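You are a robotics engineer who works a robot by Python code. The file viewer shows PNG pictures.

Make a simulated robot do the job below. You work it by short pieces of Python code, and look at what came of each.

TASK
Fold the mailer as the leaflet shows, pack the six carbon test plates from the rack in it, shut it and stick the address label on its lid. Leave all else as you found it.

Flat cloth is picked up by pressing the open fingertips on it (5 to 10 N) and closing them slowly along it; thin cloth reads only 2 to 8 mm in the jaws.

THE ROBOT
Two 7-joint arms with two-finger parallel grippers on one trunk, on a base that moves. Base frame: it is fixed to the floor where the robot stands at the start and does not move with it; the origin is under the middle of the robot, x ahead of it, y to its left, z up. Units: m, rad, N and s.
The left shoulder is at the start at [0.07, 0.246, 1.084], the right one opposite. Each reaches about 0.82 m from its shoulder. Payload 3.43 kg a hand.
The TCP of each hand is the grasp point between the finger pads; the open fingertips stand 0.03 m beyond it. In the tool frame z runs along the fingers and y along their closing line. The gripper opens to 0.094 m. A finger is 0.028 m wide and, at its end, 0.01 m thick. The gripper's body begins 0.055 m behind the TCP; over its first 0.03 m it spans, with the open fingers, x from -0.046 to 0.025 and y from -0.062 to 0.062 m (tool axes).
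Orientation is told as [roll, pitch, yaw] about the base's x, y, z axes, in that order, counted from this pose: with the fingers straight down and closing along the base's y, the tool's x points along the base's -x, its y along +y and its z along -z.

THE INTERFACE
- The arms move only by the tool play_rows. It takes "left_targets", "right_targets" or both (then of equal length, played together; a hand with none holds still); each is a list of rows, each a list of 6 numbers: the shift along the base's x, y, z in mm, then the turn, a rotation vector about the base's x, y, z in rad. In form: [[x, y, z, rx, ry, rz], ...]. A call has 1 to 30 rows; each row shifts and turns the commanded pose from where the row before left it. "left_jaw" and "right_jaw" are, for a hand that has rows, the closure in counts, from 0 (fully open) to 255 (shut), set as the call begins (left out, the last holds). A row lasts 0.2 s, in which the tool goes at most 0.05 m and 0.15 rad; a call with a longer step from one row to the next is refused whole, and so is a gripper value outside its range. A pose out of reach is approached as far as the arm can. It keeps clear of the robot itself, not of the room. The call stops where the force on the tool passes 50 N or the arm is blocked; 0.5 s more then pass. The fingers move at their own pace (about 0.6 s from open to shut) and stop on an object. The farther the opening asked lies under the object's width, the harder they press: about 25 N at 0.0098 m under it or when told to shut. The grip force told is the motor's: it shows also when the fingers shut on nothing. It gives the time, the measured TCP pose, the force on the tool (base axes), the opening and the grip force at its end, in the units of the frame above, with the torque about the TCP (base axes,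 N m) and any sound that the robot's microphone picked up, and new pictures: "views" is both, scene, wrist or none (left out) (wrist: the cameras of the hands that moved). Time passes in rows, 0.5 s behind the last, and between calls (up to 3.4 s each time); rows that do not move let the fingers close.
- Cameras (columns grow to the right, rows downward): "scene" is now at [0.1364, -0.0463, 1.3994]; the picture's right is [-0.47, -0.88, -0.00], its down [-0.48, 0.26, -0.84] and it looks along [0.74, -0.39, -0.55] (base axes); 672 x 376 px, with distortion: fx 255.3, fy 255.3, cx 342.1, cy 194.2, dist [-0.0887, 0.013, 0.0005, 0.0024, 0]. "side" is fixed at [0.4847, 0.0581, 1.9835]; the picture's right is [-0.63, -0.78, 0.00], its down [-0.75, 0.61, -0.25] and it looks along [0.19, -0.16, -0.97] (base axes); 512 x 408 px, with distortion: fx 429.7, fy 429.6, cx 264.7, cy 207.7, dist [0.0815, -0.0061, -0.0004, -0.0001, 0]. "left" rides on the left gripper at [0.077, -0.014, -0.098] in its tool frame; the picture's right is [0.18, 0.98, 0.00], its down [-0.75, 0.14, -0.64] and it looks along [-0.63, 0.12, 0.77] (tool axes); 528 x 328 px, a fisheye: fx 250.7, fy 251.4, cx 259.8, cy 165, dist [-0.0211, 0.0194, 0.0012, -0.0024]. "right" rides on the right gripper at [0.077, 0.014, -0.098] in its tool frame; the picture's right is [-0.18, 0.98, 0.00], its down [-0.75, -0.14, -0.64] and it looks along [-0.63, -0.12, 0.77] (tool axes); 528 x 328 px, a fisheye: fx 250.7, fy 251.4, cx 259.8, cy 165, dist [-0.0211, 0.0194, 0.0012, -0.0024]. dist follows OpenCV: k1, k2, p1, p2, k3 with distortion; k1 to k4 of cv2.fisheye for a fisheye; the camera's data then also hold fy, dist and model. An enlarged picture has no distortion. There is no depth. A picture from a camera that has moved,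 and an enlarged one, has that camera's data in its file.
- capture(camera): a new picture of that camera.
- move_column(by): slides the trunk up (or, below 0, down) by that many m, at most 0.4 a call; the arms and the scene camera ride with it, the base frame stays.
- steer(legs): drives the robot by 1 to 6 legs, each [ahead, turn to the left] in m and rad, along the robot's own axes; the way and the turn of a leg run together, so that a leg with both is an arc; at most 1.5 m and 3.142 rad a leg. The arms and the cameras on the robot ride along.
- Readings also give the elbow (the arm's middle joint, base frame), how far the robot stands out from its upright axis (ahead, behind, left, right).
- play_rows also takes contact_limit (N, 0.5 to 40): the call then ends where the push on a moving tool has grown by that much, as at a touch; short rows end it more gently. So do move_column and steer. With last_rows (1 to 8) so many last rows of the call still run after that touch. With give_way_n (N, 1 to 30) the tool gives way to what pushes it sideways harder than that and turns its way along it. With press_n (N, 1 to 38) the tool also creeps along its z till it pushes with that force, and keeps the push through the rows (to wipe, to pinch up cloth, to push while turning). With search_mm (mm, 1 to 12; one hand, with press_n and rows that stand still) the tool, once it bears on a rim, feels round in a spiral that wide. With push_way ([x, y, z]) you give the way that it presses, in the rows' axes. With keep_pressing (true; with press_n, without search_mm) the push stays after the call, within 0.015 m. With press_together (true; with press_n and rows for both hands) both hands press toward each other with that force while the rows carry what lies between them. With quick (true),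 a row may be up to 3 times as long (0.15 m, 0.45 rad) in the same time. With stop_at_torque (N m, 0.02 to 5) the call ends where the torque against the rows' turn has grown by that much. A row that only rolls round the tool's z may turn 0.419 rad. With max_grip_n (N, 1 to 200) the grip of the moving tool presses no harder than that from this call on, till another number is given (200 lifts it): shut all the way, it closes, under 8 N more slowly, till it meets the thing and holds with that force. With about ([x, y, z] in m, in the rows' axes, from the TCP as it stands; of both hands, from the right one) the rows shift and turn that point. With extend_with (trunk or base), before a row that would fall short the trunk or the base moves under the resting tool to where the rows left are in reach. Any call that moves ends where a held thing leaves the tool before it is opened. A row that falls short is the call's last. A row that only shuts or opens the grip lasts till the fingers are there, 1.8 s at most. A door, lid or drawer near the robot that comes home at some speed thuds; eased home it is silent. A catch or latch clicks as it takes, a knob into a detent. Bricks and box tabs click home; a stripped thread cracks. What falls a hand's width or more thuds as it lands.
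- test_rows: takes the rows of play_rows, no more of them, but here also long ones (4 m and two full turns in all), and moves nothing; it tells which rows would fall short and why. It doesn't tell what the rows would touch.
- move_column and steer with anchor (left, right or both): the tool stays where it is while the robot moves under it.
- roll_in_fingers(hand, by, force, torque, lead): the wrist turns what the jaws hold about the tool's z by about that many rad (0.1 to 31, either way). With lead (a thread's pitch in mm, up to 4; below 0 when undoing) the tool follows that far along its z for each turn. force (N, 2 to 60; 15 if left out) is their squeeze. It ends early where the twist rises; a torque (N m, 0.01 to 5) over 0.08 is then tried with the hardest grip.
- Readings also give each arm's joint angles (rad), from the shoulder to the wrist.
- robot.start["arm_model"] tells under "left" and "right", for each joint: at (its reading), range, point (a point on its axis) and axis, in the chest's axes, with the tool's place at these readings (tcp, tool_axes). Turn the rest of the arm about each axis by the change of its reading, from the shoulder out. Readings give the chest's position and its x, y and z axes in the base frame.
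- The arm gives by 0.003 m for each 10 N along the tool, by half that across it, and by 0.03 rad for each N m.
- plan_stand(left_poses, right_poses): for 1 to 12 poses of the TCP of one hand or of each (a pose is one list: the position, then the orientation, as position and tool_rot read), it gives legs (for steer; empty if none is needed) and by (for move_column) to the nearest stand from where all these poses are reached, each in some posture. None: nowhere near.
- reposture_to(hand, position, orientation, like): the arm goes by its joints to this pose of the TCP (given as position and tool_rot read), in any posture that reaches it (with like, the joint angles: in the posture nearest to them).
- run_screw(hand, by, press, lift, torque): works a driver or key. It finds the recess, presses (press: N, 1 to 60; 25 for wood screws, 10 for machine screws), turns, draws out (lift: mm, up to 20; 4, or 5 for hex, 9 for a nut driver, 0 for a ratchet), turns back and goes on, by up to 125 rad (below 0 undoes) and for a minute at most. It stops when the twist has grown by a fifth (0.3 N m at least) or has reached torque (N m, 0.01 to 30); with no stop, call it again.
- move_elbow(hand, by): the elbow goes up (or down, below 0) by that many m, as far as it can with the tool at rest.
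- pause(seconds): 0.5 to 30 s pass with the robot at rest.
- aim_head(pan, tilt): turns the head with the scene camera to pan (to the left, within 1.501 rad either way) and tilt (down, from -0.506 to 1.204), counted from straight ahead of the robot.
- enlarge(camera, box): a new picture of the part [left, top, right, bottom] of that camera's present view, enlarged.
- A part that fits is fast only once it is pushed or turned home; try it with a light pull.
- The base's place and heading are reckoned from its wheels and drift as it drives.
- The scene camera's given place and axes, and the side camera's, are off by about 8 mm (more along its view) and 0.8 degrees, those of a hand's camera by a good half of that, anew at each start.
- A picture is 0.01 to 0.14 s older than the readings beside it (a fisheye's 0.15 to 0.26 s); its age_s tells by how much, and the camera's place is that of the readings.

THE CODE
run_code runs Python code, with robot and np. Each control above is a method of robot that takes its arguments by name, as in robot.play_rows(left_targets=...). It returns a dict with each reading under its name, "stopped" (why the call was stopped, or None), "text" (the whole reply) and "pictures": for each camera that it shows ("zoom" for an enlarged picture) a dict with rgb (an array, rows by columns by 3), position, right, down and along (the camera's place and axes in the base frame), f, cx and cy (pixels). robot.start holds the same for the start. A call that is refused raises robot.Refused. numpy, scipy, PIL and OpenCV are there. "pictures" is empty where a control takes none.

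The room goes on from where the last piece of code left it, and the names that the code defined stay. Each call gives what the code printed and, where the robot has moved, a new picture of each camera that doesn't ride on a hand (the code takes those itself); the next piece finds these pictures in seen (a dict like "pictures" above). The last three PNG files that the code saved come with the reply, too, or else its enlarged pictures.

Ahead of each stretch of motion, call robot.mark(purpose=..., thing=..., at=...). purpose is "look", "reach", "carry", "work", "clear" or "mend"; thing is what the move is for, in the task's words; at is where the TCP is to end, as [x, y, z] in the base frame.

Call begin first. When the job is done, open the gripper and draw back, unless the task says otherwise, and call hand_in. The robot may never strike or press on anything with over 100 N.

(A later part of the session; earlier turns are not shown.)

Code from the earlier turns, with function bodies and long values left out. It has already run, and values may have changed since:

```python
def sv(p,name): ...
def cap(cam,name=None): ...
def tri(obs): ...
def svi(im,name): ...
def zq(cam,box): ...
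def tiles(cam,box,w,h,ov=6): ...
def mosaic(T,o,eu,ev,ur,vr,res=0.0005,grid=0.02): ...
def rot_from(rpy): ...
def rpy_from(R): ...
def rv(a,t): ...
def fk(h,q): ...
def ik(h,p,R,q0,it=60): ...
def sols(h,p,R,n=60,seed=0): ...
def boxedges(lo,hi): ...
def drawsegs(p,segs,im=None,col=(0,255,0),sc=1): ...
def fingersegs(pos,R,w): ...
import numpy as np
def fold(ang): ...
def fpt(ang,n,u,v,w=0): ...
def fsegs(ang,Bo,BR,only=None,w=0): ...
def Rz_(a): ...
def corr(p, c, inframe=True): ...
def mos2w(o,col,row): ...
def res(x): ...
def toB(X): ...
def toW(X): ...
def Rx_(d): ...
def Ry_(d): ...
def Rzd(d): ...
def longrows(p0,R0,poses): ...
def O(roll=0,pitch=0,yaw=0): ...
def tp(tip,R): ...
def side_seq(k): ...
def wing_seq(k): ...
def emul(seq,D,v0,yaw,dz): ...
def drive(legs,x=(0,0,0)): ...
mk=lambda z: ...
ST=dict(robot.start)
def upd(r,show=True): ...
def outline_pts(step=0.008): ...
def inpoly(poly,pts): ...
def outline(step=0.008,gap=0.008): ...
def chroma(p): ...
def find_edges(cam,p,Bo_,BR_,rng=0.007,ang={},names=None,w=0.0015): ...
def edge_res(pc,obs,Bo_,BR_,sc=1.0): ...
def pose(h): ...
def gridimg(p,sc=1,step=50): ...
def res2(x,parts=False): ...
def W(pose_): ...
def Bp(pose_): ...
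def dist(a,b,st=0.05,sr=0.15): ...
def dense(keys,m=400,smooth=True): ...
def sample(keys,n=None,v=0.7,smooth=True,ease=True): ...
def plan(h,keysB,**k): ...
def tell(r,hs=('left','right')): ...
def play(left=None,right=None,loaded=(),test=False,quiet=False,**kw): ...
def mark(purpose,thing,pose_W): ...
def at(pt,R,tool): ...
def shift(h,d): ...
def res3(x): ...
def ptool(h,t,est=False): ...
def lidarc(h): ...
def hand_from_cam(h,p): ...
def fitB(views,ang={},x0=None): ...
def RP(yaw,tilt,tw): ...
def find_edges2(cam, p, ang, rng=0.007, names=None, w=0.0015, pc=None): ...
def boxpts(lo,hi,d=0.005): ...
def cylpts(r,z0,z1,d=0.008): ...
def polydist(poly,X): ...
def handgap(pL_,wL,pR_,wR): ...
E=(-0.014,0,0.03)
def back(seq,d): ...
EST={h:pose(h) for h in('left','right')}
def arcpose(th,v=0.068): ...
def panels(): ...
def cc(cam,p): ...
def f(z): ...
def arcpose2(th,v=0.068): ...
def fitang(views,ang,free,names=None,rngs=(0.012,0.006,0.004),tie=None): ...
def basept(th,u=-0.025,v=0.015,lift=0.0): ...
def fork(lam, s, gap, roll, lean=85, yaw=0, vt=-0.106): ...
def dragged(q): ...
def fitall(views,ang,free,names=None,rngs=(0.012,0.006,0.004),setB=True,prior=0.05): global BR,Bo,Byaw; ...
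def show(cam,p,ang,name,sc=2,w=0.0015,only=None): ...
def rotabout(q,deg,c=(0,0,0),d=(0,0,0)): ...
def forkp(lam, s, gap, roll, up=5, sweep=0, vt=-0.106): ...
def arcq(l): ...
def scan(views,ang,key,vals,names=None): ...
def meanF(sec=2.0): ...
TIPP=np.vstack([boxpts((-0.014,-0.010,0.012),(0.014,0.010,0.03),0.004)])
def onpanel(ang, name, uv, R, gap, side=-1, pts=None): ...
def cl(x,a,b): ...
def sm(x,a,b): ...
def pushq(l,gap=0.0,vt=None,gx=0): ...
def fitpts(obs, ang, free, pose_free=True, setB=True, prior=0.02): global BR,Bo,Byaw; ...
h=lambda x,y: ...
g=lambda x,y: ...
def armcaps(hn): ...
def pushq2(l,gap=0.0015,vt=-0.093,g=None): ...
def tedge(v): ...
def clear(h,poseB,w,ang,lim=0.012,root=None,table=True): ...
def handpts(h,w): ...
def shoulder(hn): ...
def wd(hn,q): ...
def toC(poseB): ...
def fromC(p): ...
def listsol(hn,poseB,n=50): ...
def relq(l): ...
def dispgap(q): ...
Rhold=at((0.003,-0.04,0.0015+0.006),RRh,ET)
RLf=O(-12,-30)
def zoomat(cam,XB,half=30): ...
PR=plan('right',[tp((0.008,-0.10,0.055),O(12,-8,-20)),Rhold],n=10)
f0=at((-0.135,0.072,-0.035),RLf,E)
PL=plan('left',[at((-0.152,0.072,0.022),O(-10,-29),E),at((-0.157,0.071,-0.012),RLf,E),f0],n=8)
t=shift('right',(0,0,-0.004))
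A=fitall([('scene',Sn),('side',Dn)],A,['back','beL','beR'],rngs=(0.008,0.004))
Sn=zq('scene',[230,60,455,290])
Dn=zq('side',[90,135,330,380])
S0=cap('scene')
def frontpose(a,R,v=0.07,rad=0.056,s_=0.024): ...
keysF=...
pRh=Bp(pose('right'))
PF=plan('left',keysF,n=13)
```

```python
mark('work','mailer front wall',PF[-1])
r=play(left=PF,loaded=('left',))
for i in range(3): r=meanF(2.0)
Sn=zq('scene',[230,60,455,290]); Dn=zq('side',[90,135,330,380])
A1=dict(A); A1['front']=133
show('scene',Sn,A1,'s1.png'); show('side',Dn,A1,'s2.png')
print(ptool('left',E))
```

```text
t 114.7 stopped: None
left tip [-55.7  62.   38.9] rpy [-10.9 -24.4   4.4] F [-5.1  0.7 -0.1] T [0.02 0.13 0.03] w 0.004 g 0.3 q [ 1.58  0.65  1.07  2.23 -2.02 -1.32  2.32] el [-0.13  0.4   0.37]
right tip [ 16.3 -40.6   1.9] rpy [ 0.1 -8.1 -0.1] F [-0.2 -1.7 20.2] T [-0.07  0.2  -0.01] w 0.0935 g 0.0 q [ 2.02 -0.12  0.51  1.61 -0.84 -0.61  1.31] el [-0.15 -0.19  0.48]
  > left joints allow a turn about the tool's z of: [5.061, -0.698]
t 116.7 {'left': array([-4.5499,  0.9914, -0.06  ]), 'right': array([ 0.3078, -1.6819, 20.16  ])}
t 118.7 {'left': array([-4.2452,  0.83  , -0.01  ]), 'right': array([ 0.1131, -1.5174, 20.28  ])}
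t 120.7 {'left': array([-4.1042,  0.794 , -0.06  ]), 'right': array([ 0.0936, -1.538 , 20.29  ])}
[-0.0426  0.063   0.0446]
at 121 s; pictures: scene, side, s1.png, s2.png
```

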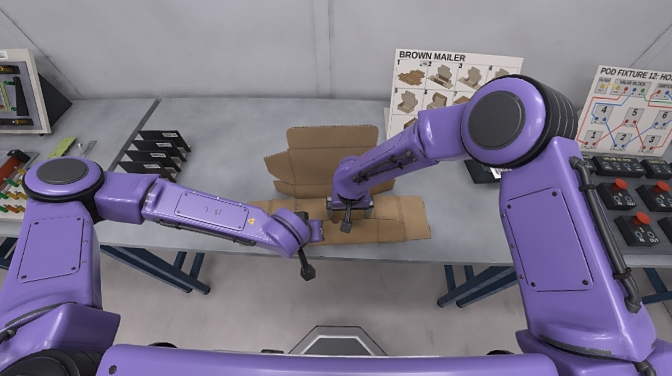

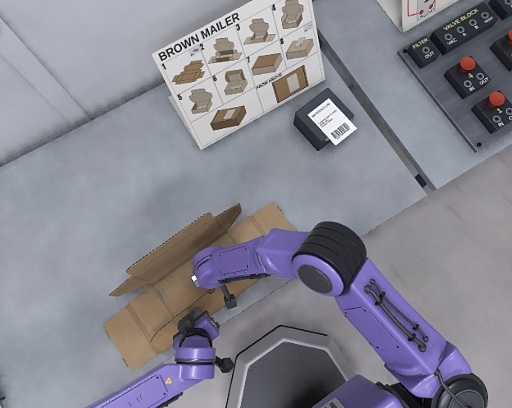

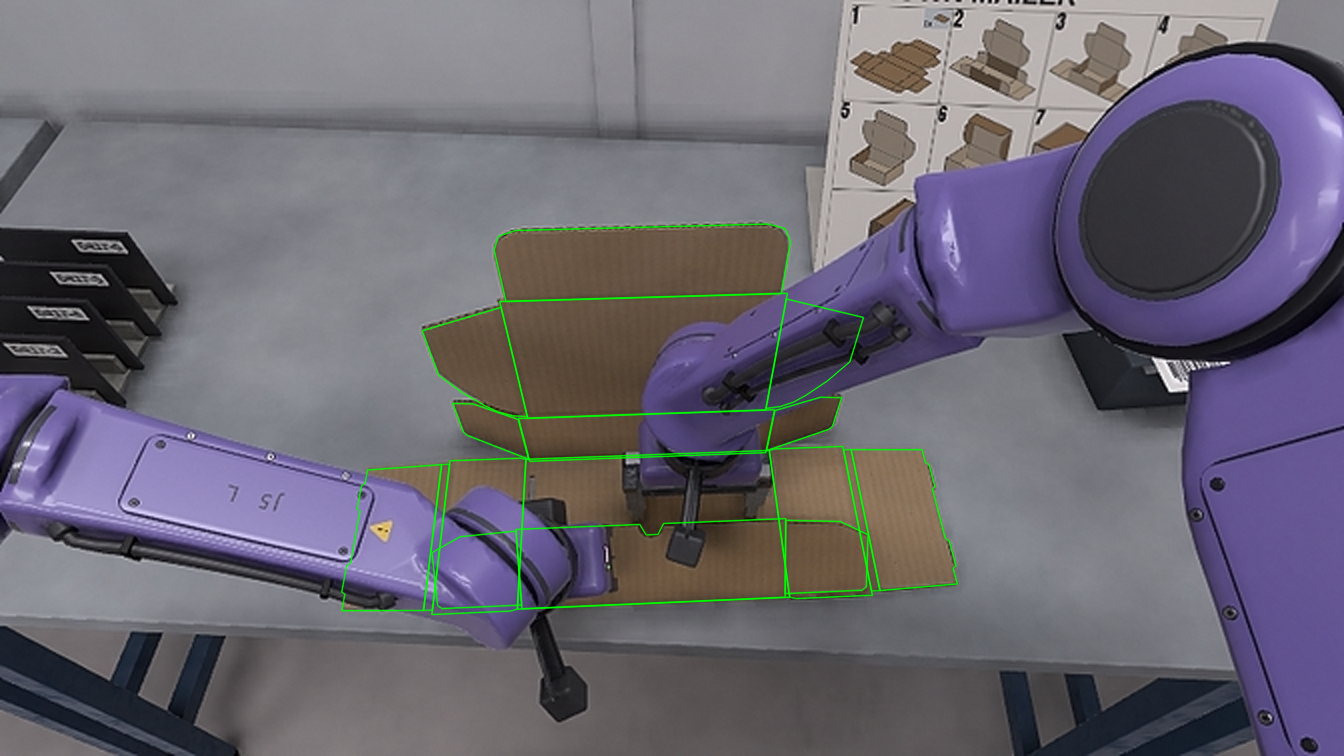

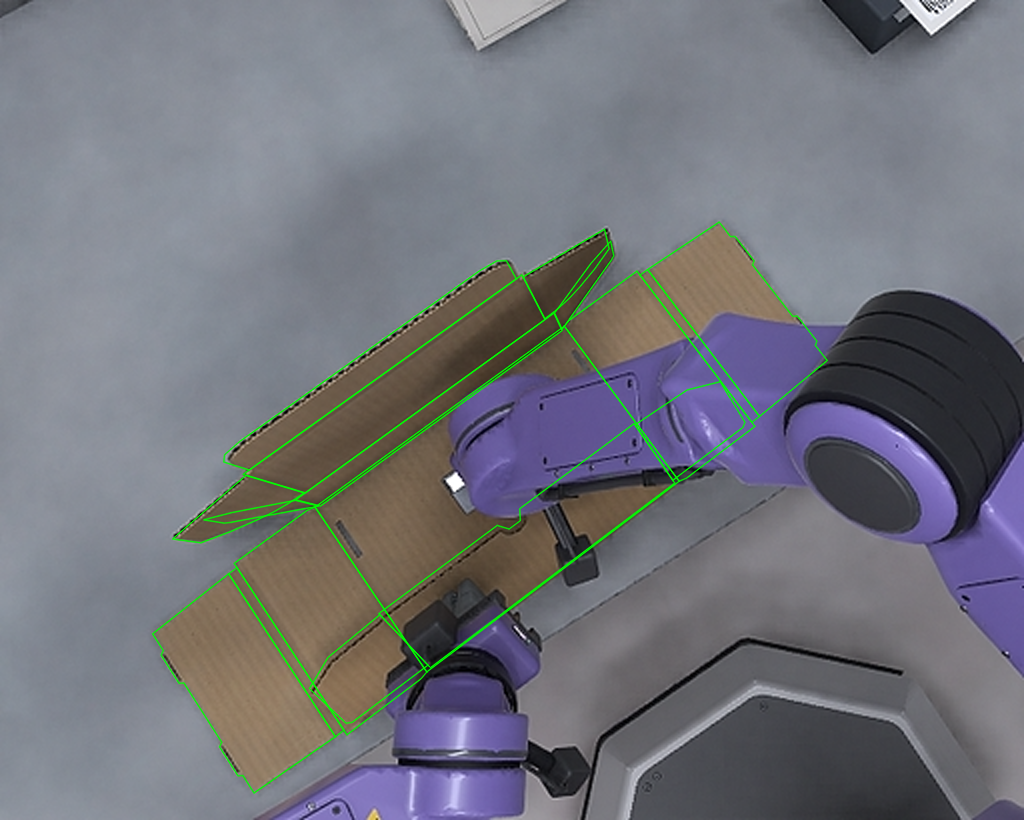

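```python
A1=dict(A); A1['front']=128
views=[('scene',Sn),('side',Dn)]
A1=fitall(views,A1,['front','back','lid','beL','beR','feL','feR'])
print(clear('left',Bp(pose('left')),0.004,A1))
show('scene',Sn,A1,'s1.png'); show('side',Dn,A1,'s2.png')
```

```text
moved mm [-0.1 -0. ] deg -0.11 {'lid': -1.4, 'back': 90.9, 'beL': -26.5, 'beR': -18.7, 'tuck': 0.0, 'front': 129.6, 'feL': 0.0, 'feR': 0.0} [89, 74] med 0.24
{'f+:front': -0.4, 'f-:front': 1.2}
at 121 s; pictures: s1.png, s2.png
```

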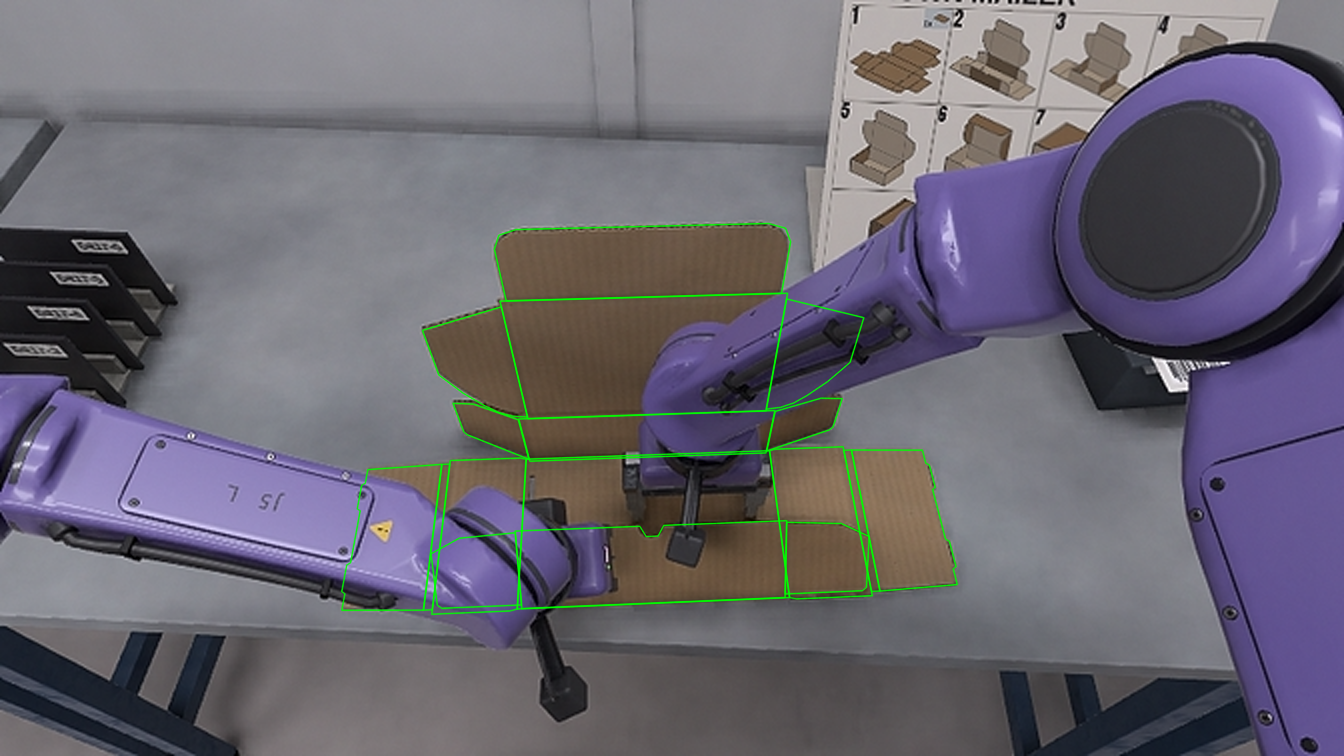

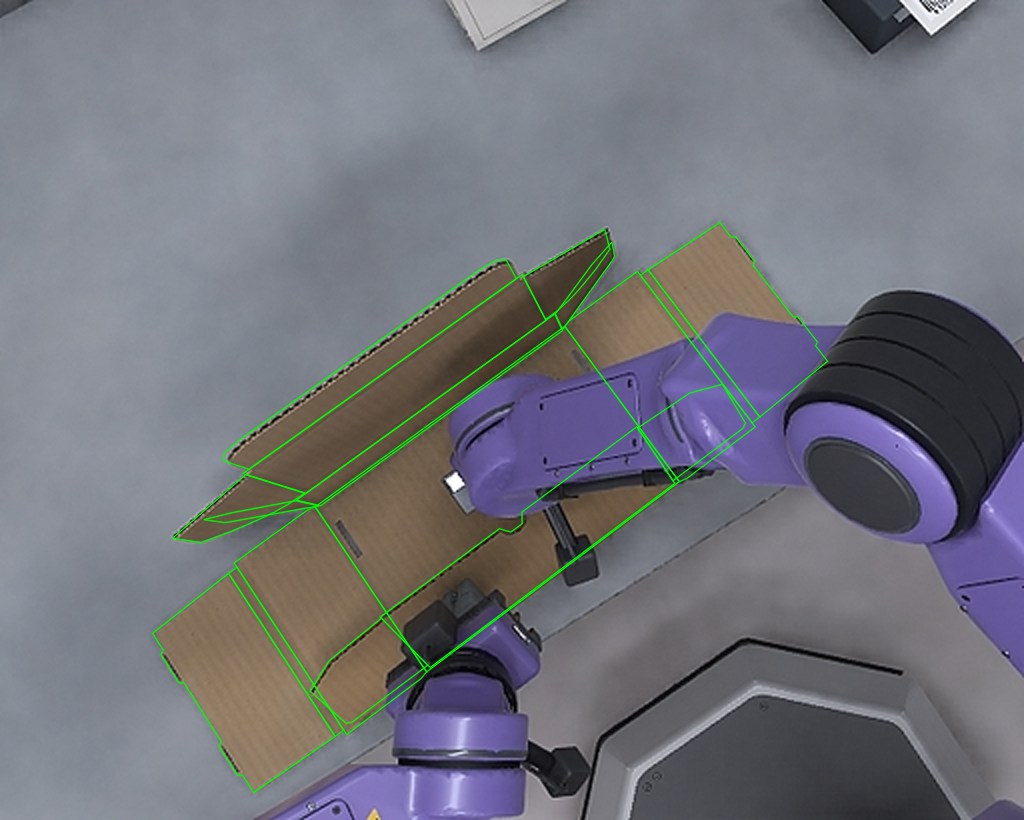

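```python
A=A1
ks=[frontpose(141,O(-10,-25),0.066,rad=0.058),frontpose(150,O(-10,-25),0.066,rad=0.060)]
for a,k in zip((137,145),ks):
    an=dict(A); an['front']=a
    print(((k[0]+k[1]@np.array(E))*1000).round(1),clear('left',k,0.004,an),handgap(k,0.004,Bp(pose('right')),0.094),clear('right',Bp(pose('right')),0.094,an,lim=0.03))
PF2=plan('left',ks,n=5,ease=False)
mark('work','mailer front wall',PF2[-1])
r=play(left=PF2,loaded=('left',),contact_limit=10)
for i in range(2): r=meanF(2.5)
Sn=zq('scene',[230,60,455,290]); Dn=zq('side',[90,135,330,380])
views=[('scene',Sn),('side',Dn)]
A1=scan(views,A,'front',list(range(130,153,2)),['front'])
A1=scan(views,A1,'feL',list(range(-30,3,3)),['feL']);A1=scan(views,A1,'feR',list(range(-30,3,3)),['feR'])
A1=fitall(views,A1,['front','back','lid','beL','beR','feL','feR'])
show('scene',Sn,A1,'s1.png'); show('side',Dn,A1,'s2.png')
print(ptool('left',E))
```

```text
[-29.8  60.8  41.7] {'f+:front': -1.4, 'f-:front': -1.5} 25 {'f+:table': 1.4, 'f+:base': -1.4, 'f+:front': 17.1, 'f-:table': 1.3, 'f-:base': -1.3, 'f-:front': 17.1, 'f-:feR': 21.6, 'f-:outR': 19.3, 'body:lid': 22.8, 'wrist:lid': 24.7, 'wrist:tuck': 28.9}
[-17.8  60.7  37.6] {'f+:front': -1.5, 'f-:front': -1.5} 18 {'f+:table': 1.4, 'f+:base': -1.4, 'f+:front': 11.9, 'f-:table': 1.3, 'f-:base': -1.3, 'f-:front': 11.9, 'f-:feR': 17.4, 'f-:outR': 19.3, 'body:lid': 22.8, 'wrist:lid': 24.7, 'wrist:tuck': 28.9}
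t 122.2 stopped: None
left tip [-36.5  59.9  33.6] rpy [-10.9 -24.2   4.5] F [-9.1  1.   4.1] T [0.03 0.11 0.06] w 0.0039 g 0.2 q [ 1.58  0.64  1.07  2.17 -2.01 -1.27  2.26] el [-0.13  0.4   0.37]
right tip [ 18.8 -40.9   2.8] rpy [ 0.  -8.4 -0.4] F [ 2.9 -1.8 18.8] T [-0.05  0.08 -0.2 ] w 0.0935 g 0.5 q [ 2.02 -0.13  0.5   1.61 -0.84 -0.61  1.31] el [-0.15 -0.2   0.48]
  > left joints allow a turn about the tool's z of: [4.189, -0.873]
t 124.8 {'left': array([-7.8551,  0.7131,  3.36  ]), 'right': array([ 2.754 , -1.7476, 19.41  ])}
t 127.3 {'left': array([-7.452 ,  0.6152,  3.25  ]), 'right': array([ 3.1012, -1.6471, 19.29  ])}
front 146 [0, 0, 0, 0, 0, 0, 0, 0, 1, 1, 1, 1]
feL -18 [1, 1, 1, 1, 2, 1, 1, 1, 1, 1, 0]
feR -30 [0, 0, 0, 0, 0, 0, 0, 0, 0, 0, 0]
moved mm [ 4.7 -0.3] deg -1.9 {'lid': -2.2, 'back': 89.8, 'beL': -25.6, 'beR': -19.3, 'tuck': 0.0, 'front': 143.2, 'feL': -16.7, 'feR': -17.9} [88, 86] med 0.39
[-0.03    0.0604  0.039 ]
at 127 s; pictures: scene, side, s1.png, s2.png
```

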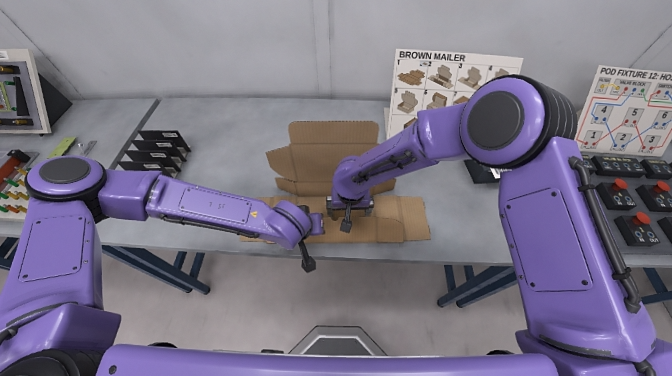

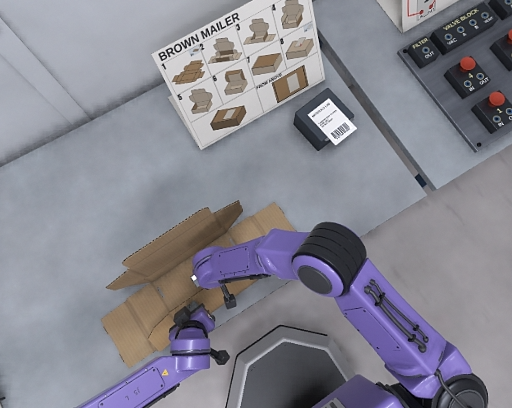

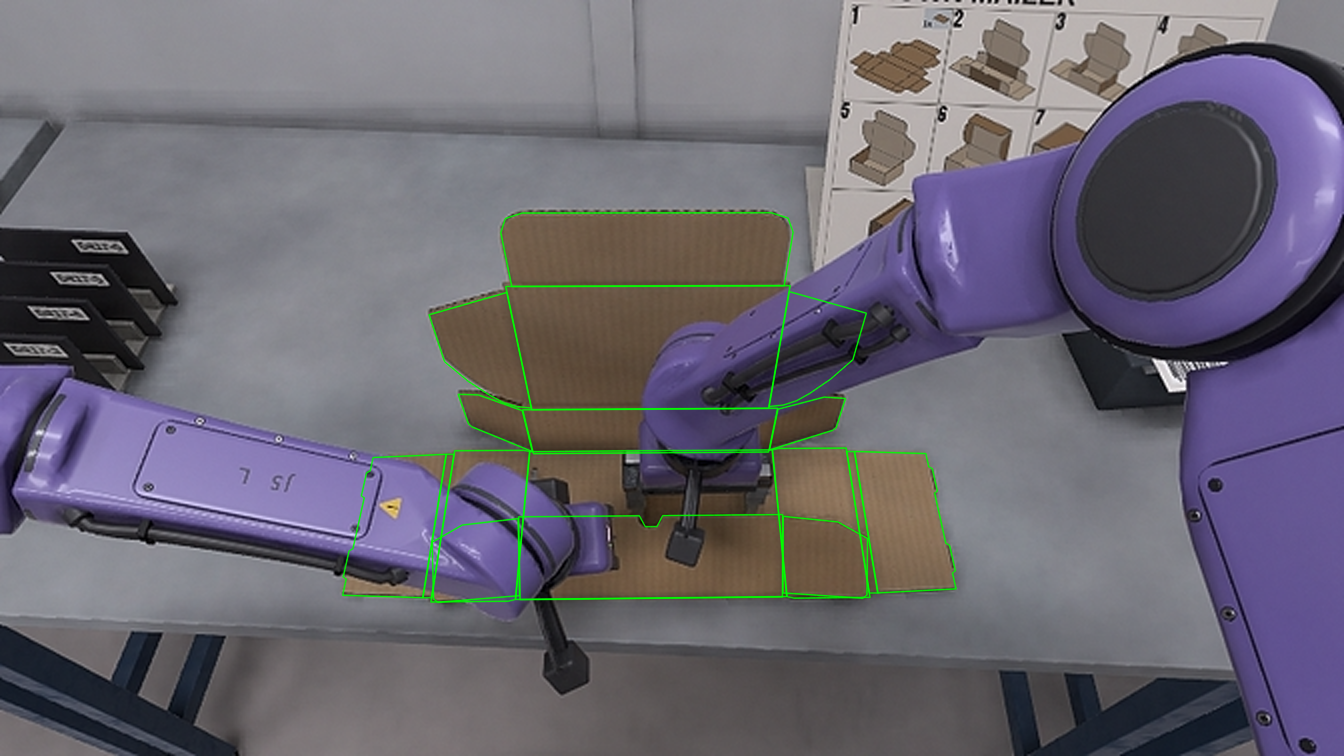

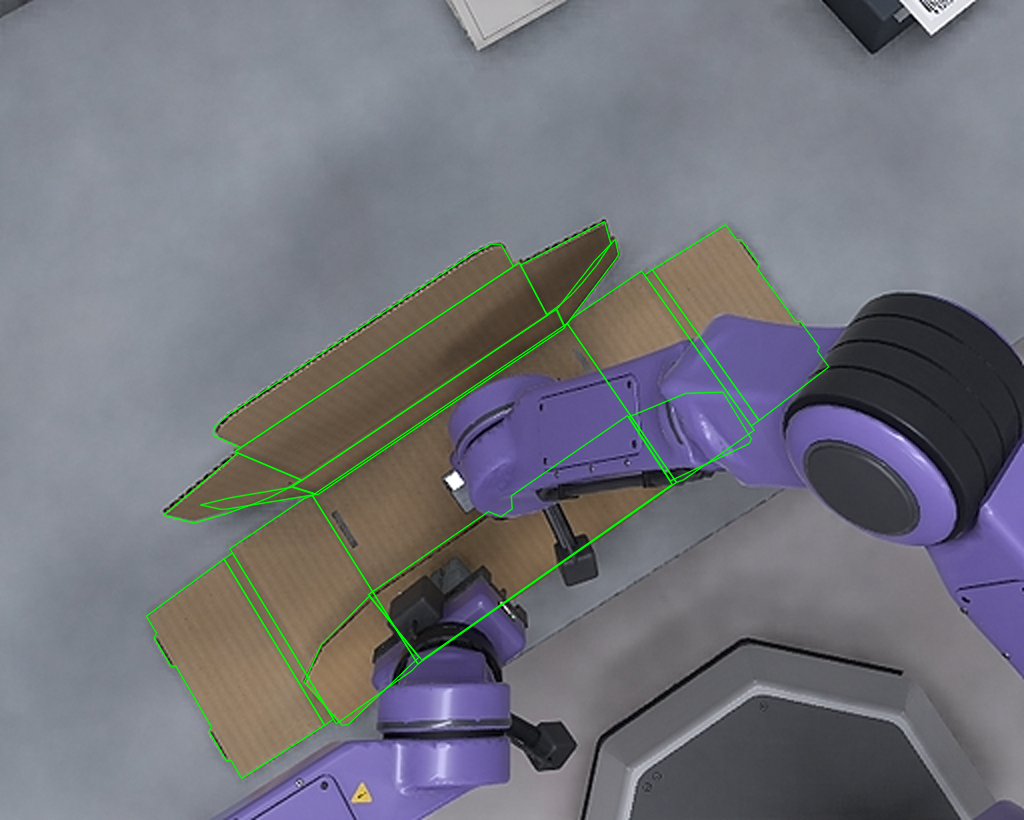

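```python
A=A1
EST['left']=pose('left')
Arel=dict(A); Arel.update(front=82,feL=-15,feR=-15)
kRel=[frontpose(122,O(-11,-22),0.064,rad=0.057),frontpose(98,O(-12,-17),0.072,rad=0.054),tp((-0.118,0.105,0.043),O(-16,-8)),tp((-0.128,0.158,0.038),O(-25,0))]
pRh=Bp(pose('right'))
for k in kRel[2:]: print(clear('left',k,0.004,Arel),wd('left',k))
PRel=plan('left',kRel,n=10)
play(left=PRel,test=True)
print(fold(Arel)[0]['feL']['poly'], fold(Arel)[0]['beL']['poly'], fold(Arel)[0]['dustL']['poly'])
def earpose(ang,name,a,R,rad=0.05,zz=0.04,gap=0.0):
    an=dict(ang); an[name]=a
    su=-1 if name[0]=='f' else 1; sv_=1 if name[2]=='L' else -1
    return onpanel(an,name,(su*(0.0763+zz),sv_*(0.1147+rad)),R,gap,side=-1,pts=TIPP*[1,1.2,1]),an
kE=[]
for a in (0,30,60,90,120,148):
    k,an=earpose(Arel,'feL',a,O(-25-15*a/148,0)); kE.append(k)
    print(a,((k[0]+0.03*k[1][:,2])*1000).round(0),clear('left',k,0.004,an),wd('left',k),handgap(k,0.004,pRh,0.094))
play(left=PRel+sample([PRel[-1]]+[W(k) for k in kE],n=14),test=True)
```

```text
{} 0.299
{'f+:feL': 10.2} 0.312
10 rows: every row is in reach
[[-0.0799  0.1147]
 [-0.0799  0.183 ]
 [-0.0829  0.1865]
 [-0.1314  0.1865]
 [-0.1446  0.1618]
 [-0.1476  0.1147]] [[0.0799 0.1147]
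 [0.0799 0.183 ]
 [0.0829 0.1865]
 [0.1314 0.1865]
 [0.1446 0.1618]
 [0.1476 0.1147]] [[0.1516 0.1067]
 [0.1537 0.1193]
 [0.1597 0.1304]
 [0.1698 0.1405]
 [0.1891 0.1557]
 [0.2143 0.1704]
 [0.2689 0.1704]
 [0.2922 0.1067]]
0 [-99. 162.  27.] {'f+:feL': -1.2, 'f-:feL': -1.4} 0.343 139
30 [-73. 166.  32.] {'f+:feL': 7.0, 'f-:feL': -0.0} 0.366 143
60 [-53. 151.  37.] {'f+:feL': 10.9, 'f-:feL': 0.0} 0.385 124
90 [-32. 126.  39.] {'f+:feL': 11.6, 'f-:feL': 0.0} 0.405 95
120 [-25. 101.  38.] {'f+:feL': 9.1, 'f-:feL': 0.0} 0.416 70
148 [-39.  80.  36.] {'f+:feL': 4.6, 'f-:feL': 0.0} 0.407 53
24 rows: every row is in reach
at 127 s; pictures: scene, side
```

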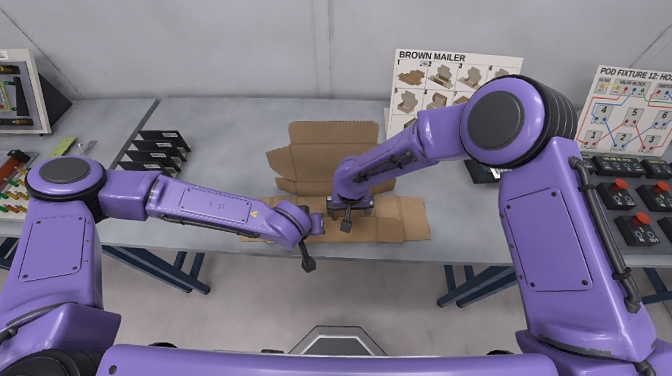

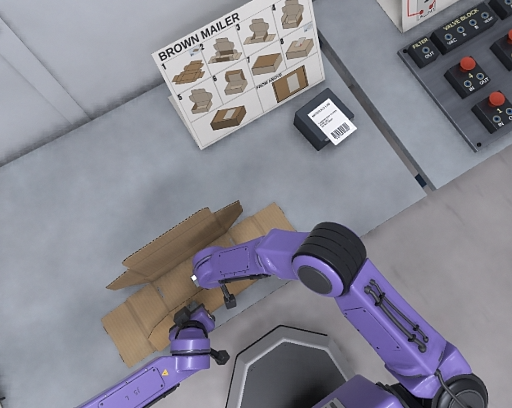

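```python
mark('reach','front left ear',PRel[-1])
r=play(left=PRel)
def look(scn=[230,60,455,290],sd=[90,135,330,380]):
    global Sn,Dn,views
    Sn=zq('scene',scn); Dn=zq('side',sd); views=[('scene',Sn),('side',Dn)]
def showall(an):
    show('scene',Sn,an,'s1.png'); show('side',Dn,an,'s2.png')
look()
A1=dict(Arel)
A1=scan(views,A1,'front',list(range(60,100,2)),['front'])
A1=scan(views,A1,'feL',list(range(-30,6,3)),['feL']);A1=scan(views,A1,'feR',list(range(-30,6,3)),['feR'])
A1=fitall(views,A1,['front','back','lid','beL','beR','feL','feR'])
showall(A1)
```

```text
left err mm [ 4.3  2.1 -1.9] [-0.15 -0.11  0.25]
t 130.6 stopped: None
left tip [-123.6  160.1   36.1] rpy [-25.2  -0.1   0.2] F [-0.3 -0.   0.9] T [ 0.02  0.05 -0.03] w 0.0039 g 0.1 q [ 1.66  1.26  0.96  2.29 -1.41 -0.92  1.22] el [-0.28  0.52  0.38]
right tip [ 15.5 -40.    2.7] rpy [-0.1 -8.1  1.4] F [ 1.8 -2.  18.6] T [-0.07  0.17 -0.22] w 0.0935 g 0.1 q [ 2.03 -0.12  0.51  1.61 -0.83 -0.61  1.31] el [-0.15 -0.2   0.49]
  > left joints allow a turn about the tool's z of: [4.189, -1.745]
front 60 [0, 0, 0, 0, 0, 0, 0, 0, 0, 0, 0, 0, 0, 0, 0, 0, 0, 0, 0, 0]
feL -30 [0, 0, 0, 0, 0, 0, 0, 0, 0, 0, 0, 0]
feR -30 [0, 0, 0, 0, 0, 0, 0, 0, 0, 0, 0, 0]
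moved mm [0.2 0.4] deg -0.06 {'lid': -1.5, 'back': 88.9, 'beL': -26.0, 'beR': -18.8, 'tuck': 0.0, 'front': 60.0, 'feL': -30.0, 'feR': -30.0} [93, 73] med 0.31
at 131 s; pictures: scene, side, s1.png, s2.png
```

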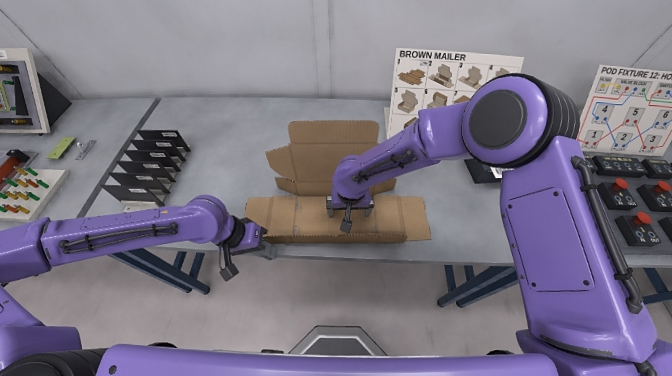

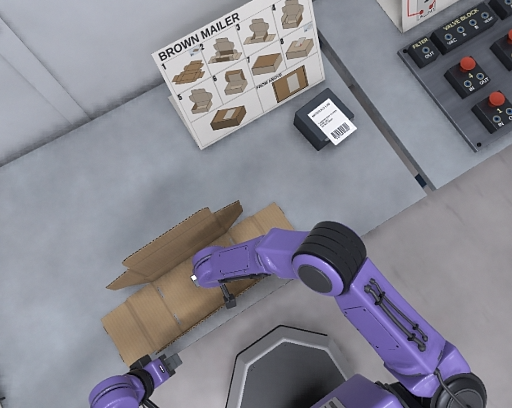

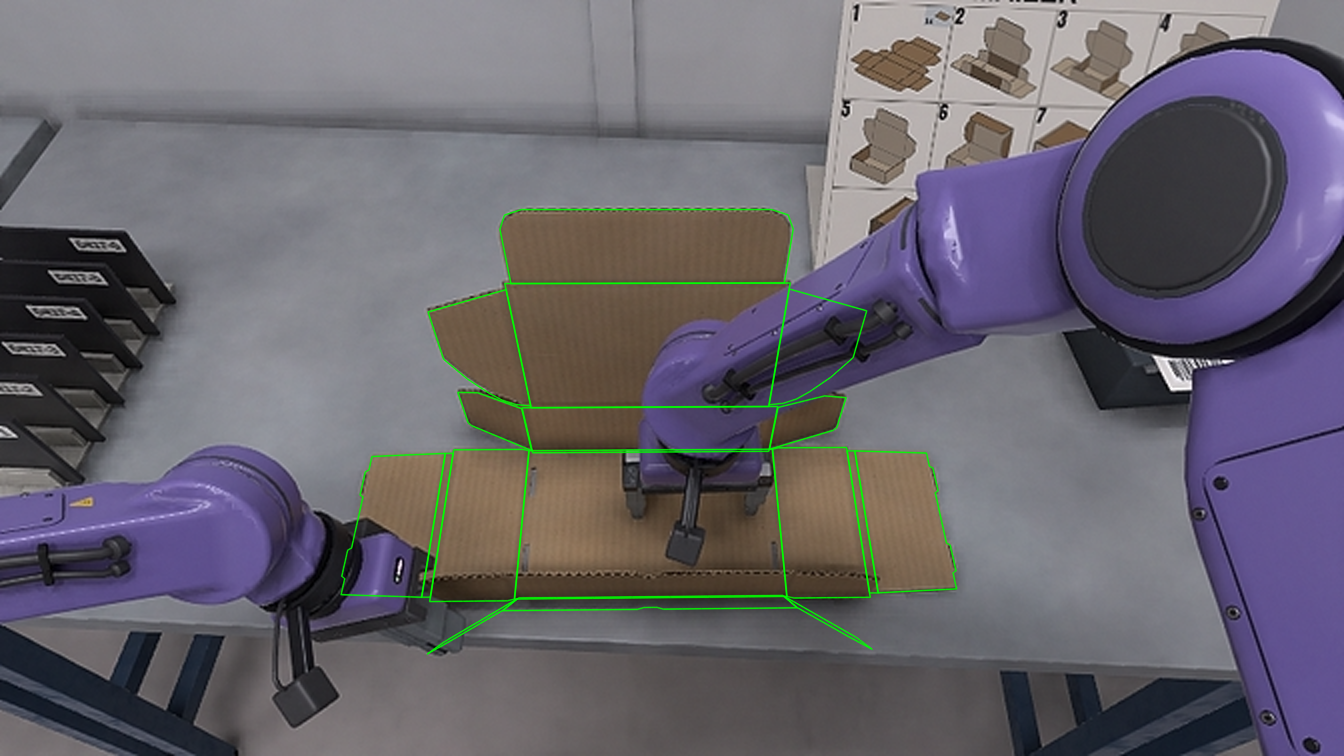

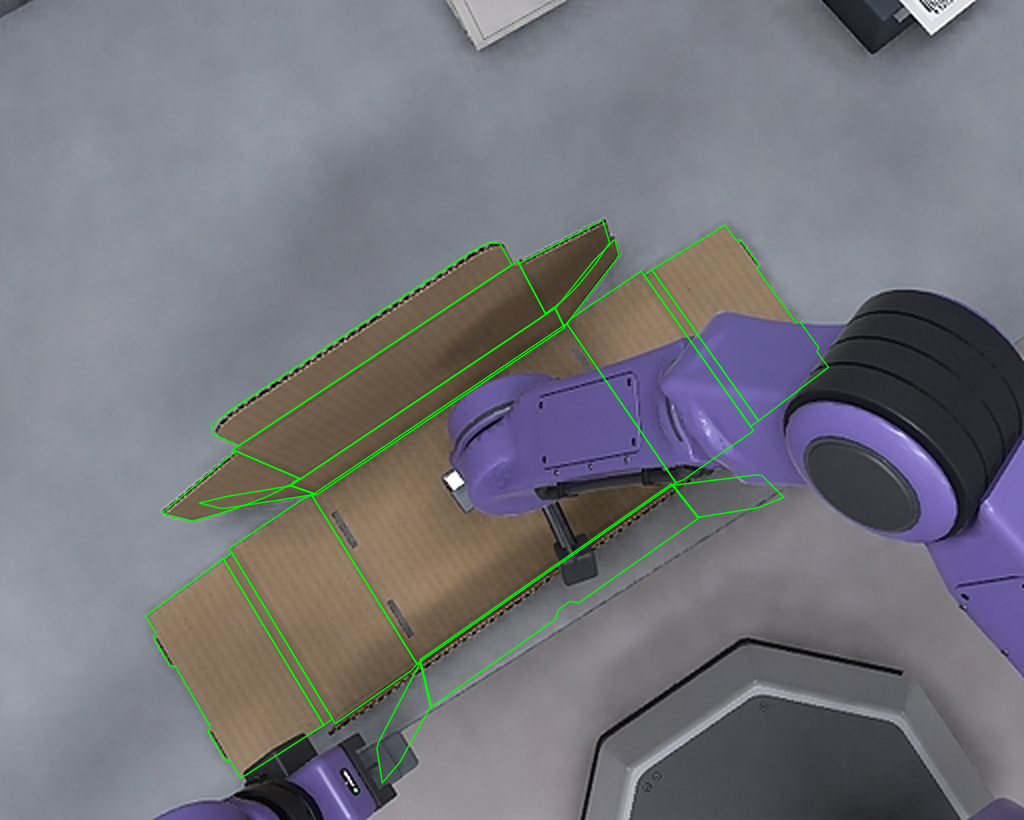

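```python
A1.update(front=86,feL=0,feR=0)
showall(A1)
```

```text
at 131 s; pictures: s1.png, s2.png
```

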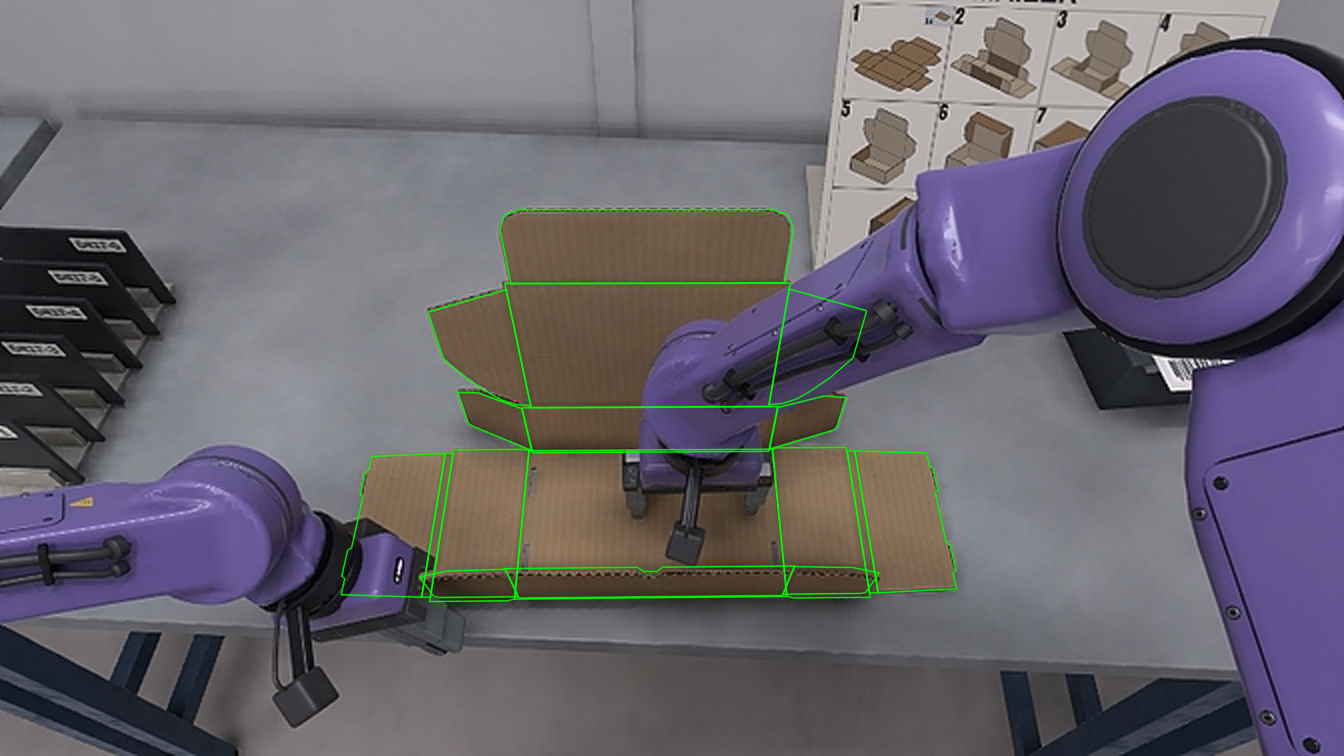

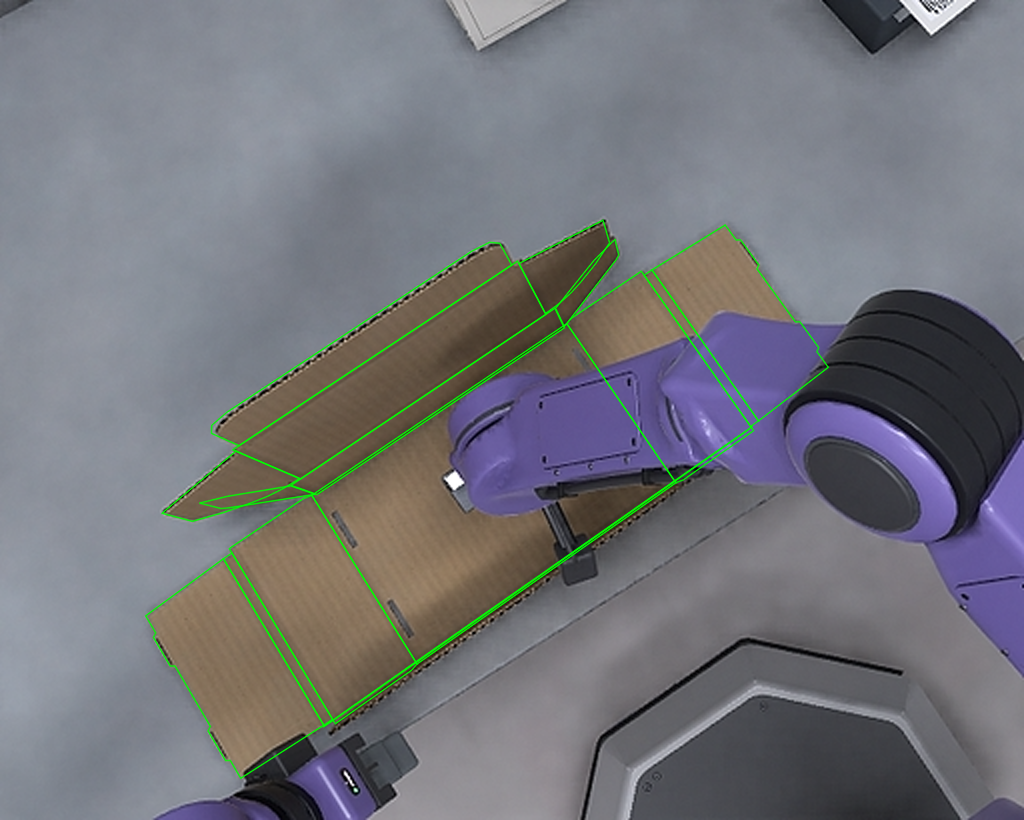

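```python
A=dict(A1); A.update(front=81.5,feL=0,feR=0)
pRh=Bp(pose('right'))
kE=[]
for a,fr in ((0,82),(30,86),(60,86),(90,82),(120,77),(150,73)):
    an=dict(A); an['front']=fr
    k,an=earpose(an,'feL',a,O(-25-12*a/150,0),zz=0.038,rad=0.052); kE.append(k)
    print(a,((k[0]+0.03*k[1][:,2])*1000).round(0),clear('left',k,0.004,an),wd('left',k),handgap(k,0.004,pRh,0.094))
PE=plan('left',kE,n=12)
mark('work','front left ear',PE[-1])
r=play(left=PE,loaded=('left',))
r=meanF(2.0); r=meanF(2.0)
look(); showall(an)
```

```text
0 [-98. 164.  25.] {'f+:feL': -1.2, 'f-:feL': -1.4} 0.343 141
30 [-70. 169.  30.] {'f+:feL': 6.6, 'f-:feL': -0.0} 0.368 144
60 [-48. 153.  33.] {'f+:feL': 10.8, 'f-:feL': -0.0} 0.388 124
90 [-30. 126.  37.] {'f+:feL': 11.8, 'f-:feL': 0.0} 0.405 95
120 [-27. 100.  40.] {'f+:feL': 9.1, 'f-:feL': 0.0} 0.409 69
150 [-46.  77.  39.] {'f+:feL': 3.5, 'f-:feL': 0.0} 0.396 53
t 133.6 stopped: None
left tip [-42.7  77.7  36.4] rpy [-36.8  -0.1  -0. ] F [0.1 1.1 0.8] T [-0.01 -0.    0.  ] w 0.0038 g 0.0 q [ 1.52  0.94  1.12  1.95 -1.1  -0.7   0.93] el [-0.21  0.46  0.36]
right tip [ 15.3 -40.4   2.7] rpy [-0.1 -8.1  1.5] F [ 0.4 -0.5 19.6] T [-0.06  0.14 -0.2 ] w 0.0935 g 0.1 q [ 2.03 -0.12  0.51  1.61 -0.84 -0.61  1.31] el [-0.15 -0.2   0.49]
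  > left joints allow a turn about the tool's z of: [4.014, -3.84]
t 135.6 {'left': array([0.1304, 0.6197, 0.22  ]), 'right': array([ 1.1658, -1.919 , 19.22  ])}
t 137.6 {'left': array([0.076 , 0.6863, 0.35  ]), 'right': array([ 1.0728, -1.5643, 19.14  ])}
at 138 s; pictures: scene, side, s1.png, s2.png
```

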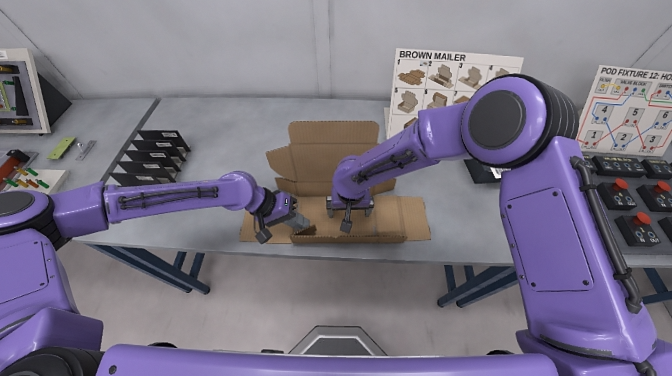

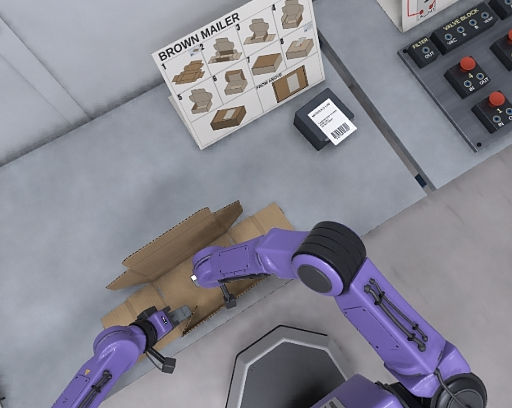

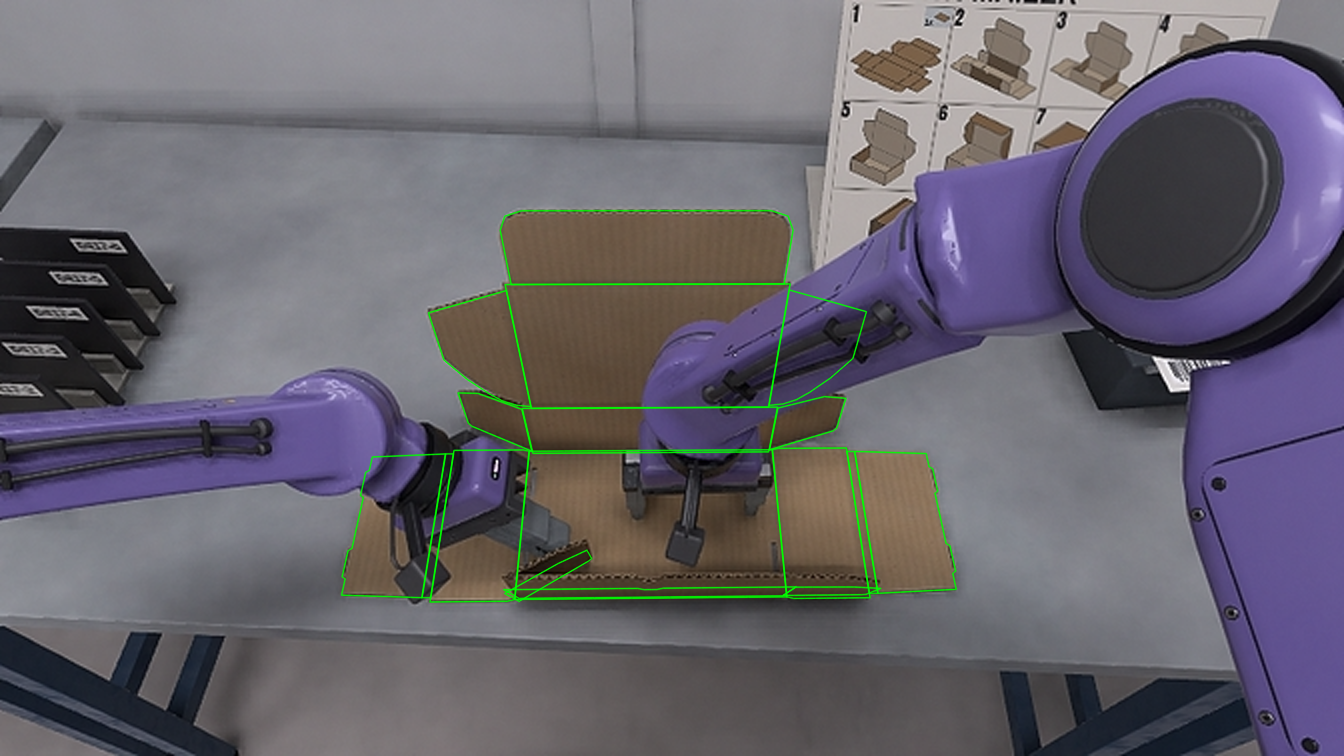

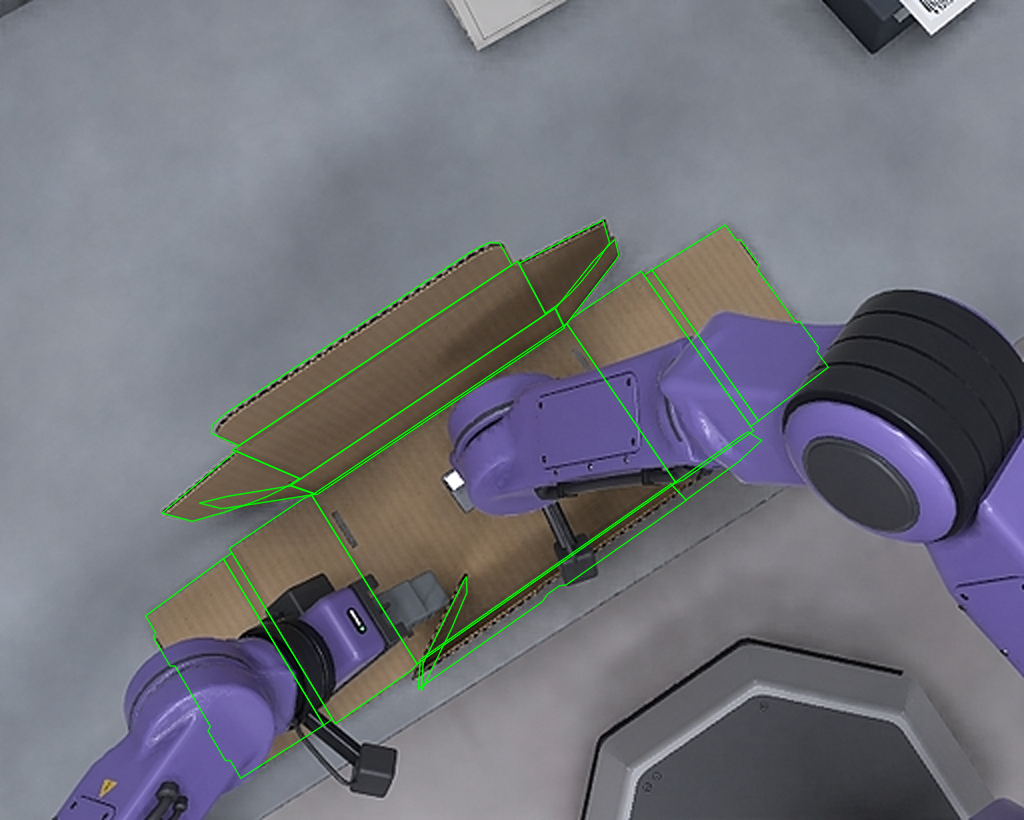

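```python
A.update(feL=88,front=81.5)
pRh=Bp(pose('right'))
kT=[tp((-0.024,0.097,0.037),O(-38,0)),tp((-0.012,0.135,0.037),O(-42,0)),tp((0.04,0.19,0.037),O(-46,-3)),tp((0.10,0.208,0.035),O(-48,-6)),tp((0.128,0.19,0.033),O(-48,-6)),tp((0.130,0.165,0.030),O(-48,-6))]
PT=plan('left',kT,n=12)
for q in PT: 
    k=Bp(q); print(((k[0]+0.03*k[1][:,2])*1000).round(0),clear('left',k,0.004,A),wd('left',k))
kE=[]
for a,bk,R in ((-20,89,O(-48,-6)),(10,91,O(-48,-6)),(40,91,O(-47,-6)),(70,90,O(-46,-6)),(100,88,O(-44,-8)),(125,87,O(-42,-12)),(150,86,O(-40,-16))):
    an=dict(A); an['back']=bk
    k,an=earpose(an,'beL',a,R,zz=0.038,rad=0.05); kE.append(k)
    print(a,((k[0]+0.03*k[1][:,2])*1000).round(0),clear('left',k,0.004,an,lim=0.016),wd('left',k),handgap(k,0.004,pRh,0.094))
play(left=PT+sample([PT[-1]]+[W(k) for k in kE],n=14),test=True)
```

```text
[-37.  84.  38.] {'f+:feL': -1.5, 'f-:feL': 4.5} 0.404
[-23.  99.  37.] {'f+:feL': -1.5, 'f-:feL': -0.6} 0.417
[-16. 122.  37.] {'f+:feL': 5.3, 'f-:feL': -1.5} 0.426
[ -6. 145.  37.] {} 0.437
[ 10. 166.  37.] {} 0.453
[ 29. 183.  37.] {} 0.471
[ 52. 195.  37.] {} 0.492
[ 77. 204.  36.] {} 0.514
[103. 208.  35.] {} 0.536
[125. 196.  34.] {'f-:beL': 6.6} 0.554
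[129. 177.  31.] {'f+:beL': 4.9, 'f-:beL': 3.3} 0.555
[130. 165.  30.] {'f+:beL': 4.0, 'f-:beL': 2.9} 0.555
-20 [113. 145.  34.] {'f+:beL': -1.5, 'f-:beL': -1.3, 'body:dustL': 4.4} 0.535 136
10 [ 84. 162.  30.] {'f+:beL': 1.4, 'f-:beL': -0.0} 0.513 139
40 [ 60. 162.  29.] {'f+:beL': 6.0, 'f-:beL': 0.0} 0.49 132
70 [ 43. 143.  30.] {'f+:beL': 9.1, 'f-:beL': 0.0} 0.47 112
100 [ 24. 117.  31.] {'f+:beL': 9.9, 'f-:beL': 0.0} 0.441 85
125 [24. 95. 30.] {'f+:feL': 12.5, 'f+:beL': 8.2, 'f-:feL': 12.5, 'f-:beL': 0.0} 0.426 62
150 [39. 78. 30.] {'f+:beL': 4.8, 'f-:beL': 0.0} 0.427 44
26 rows: every row is in reach
at 138 s; pictures: scene, side
```

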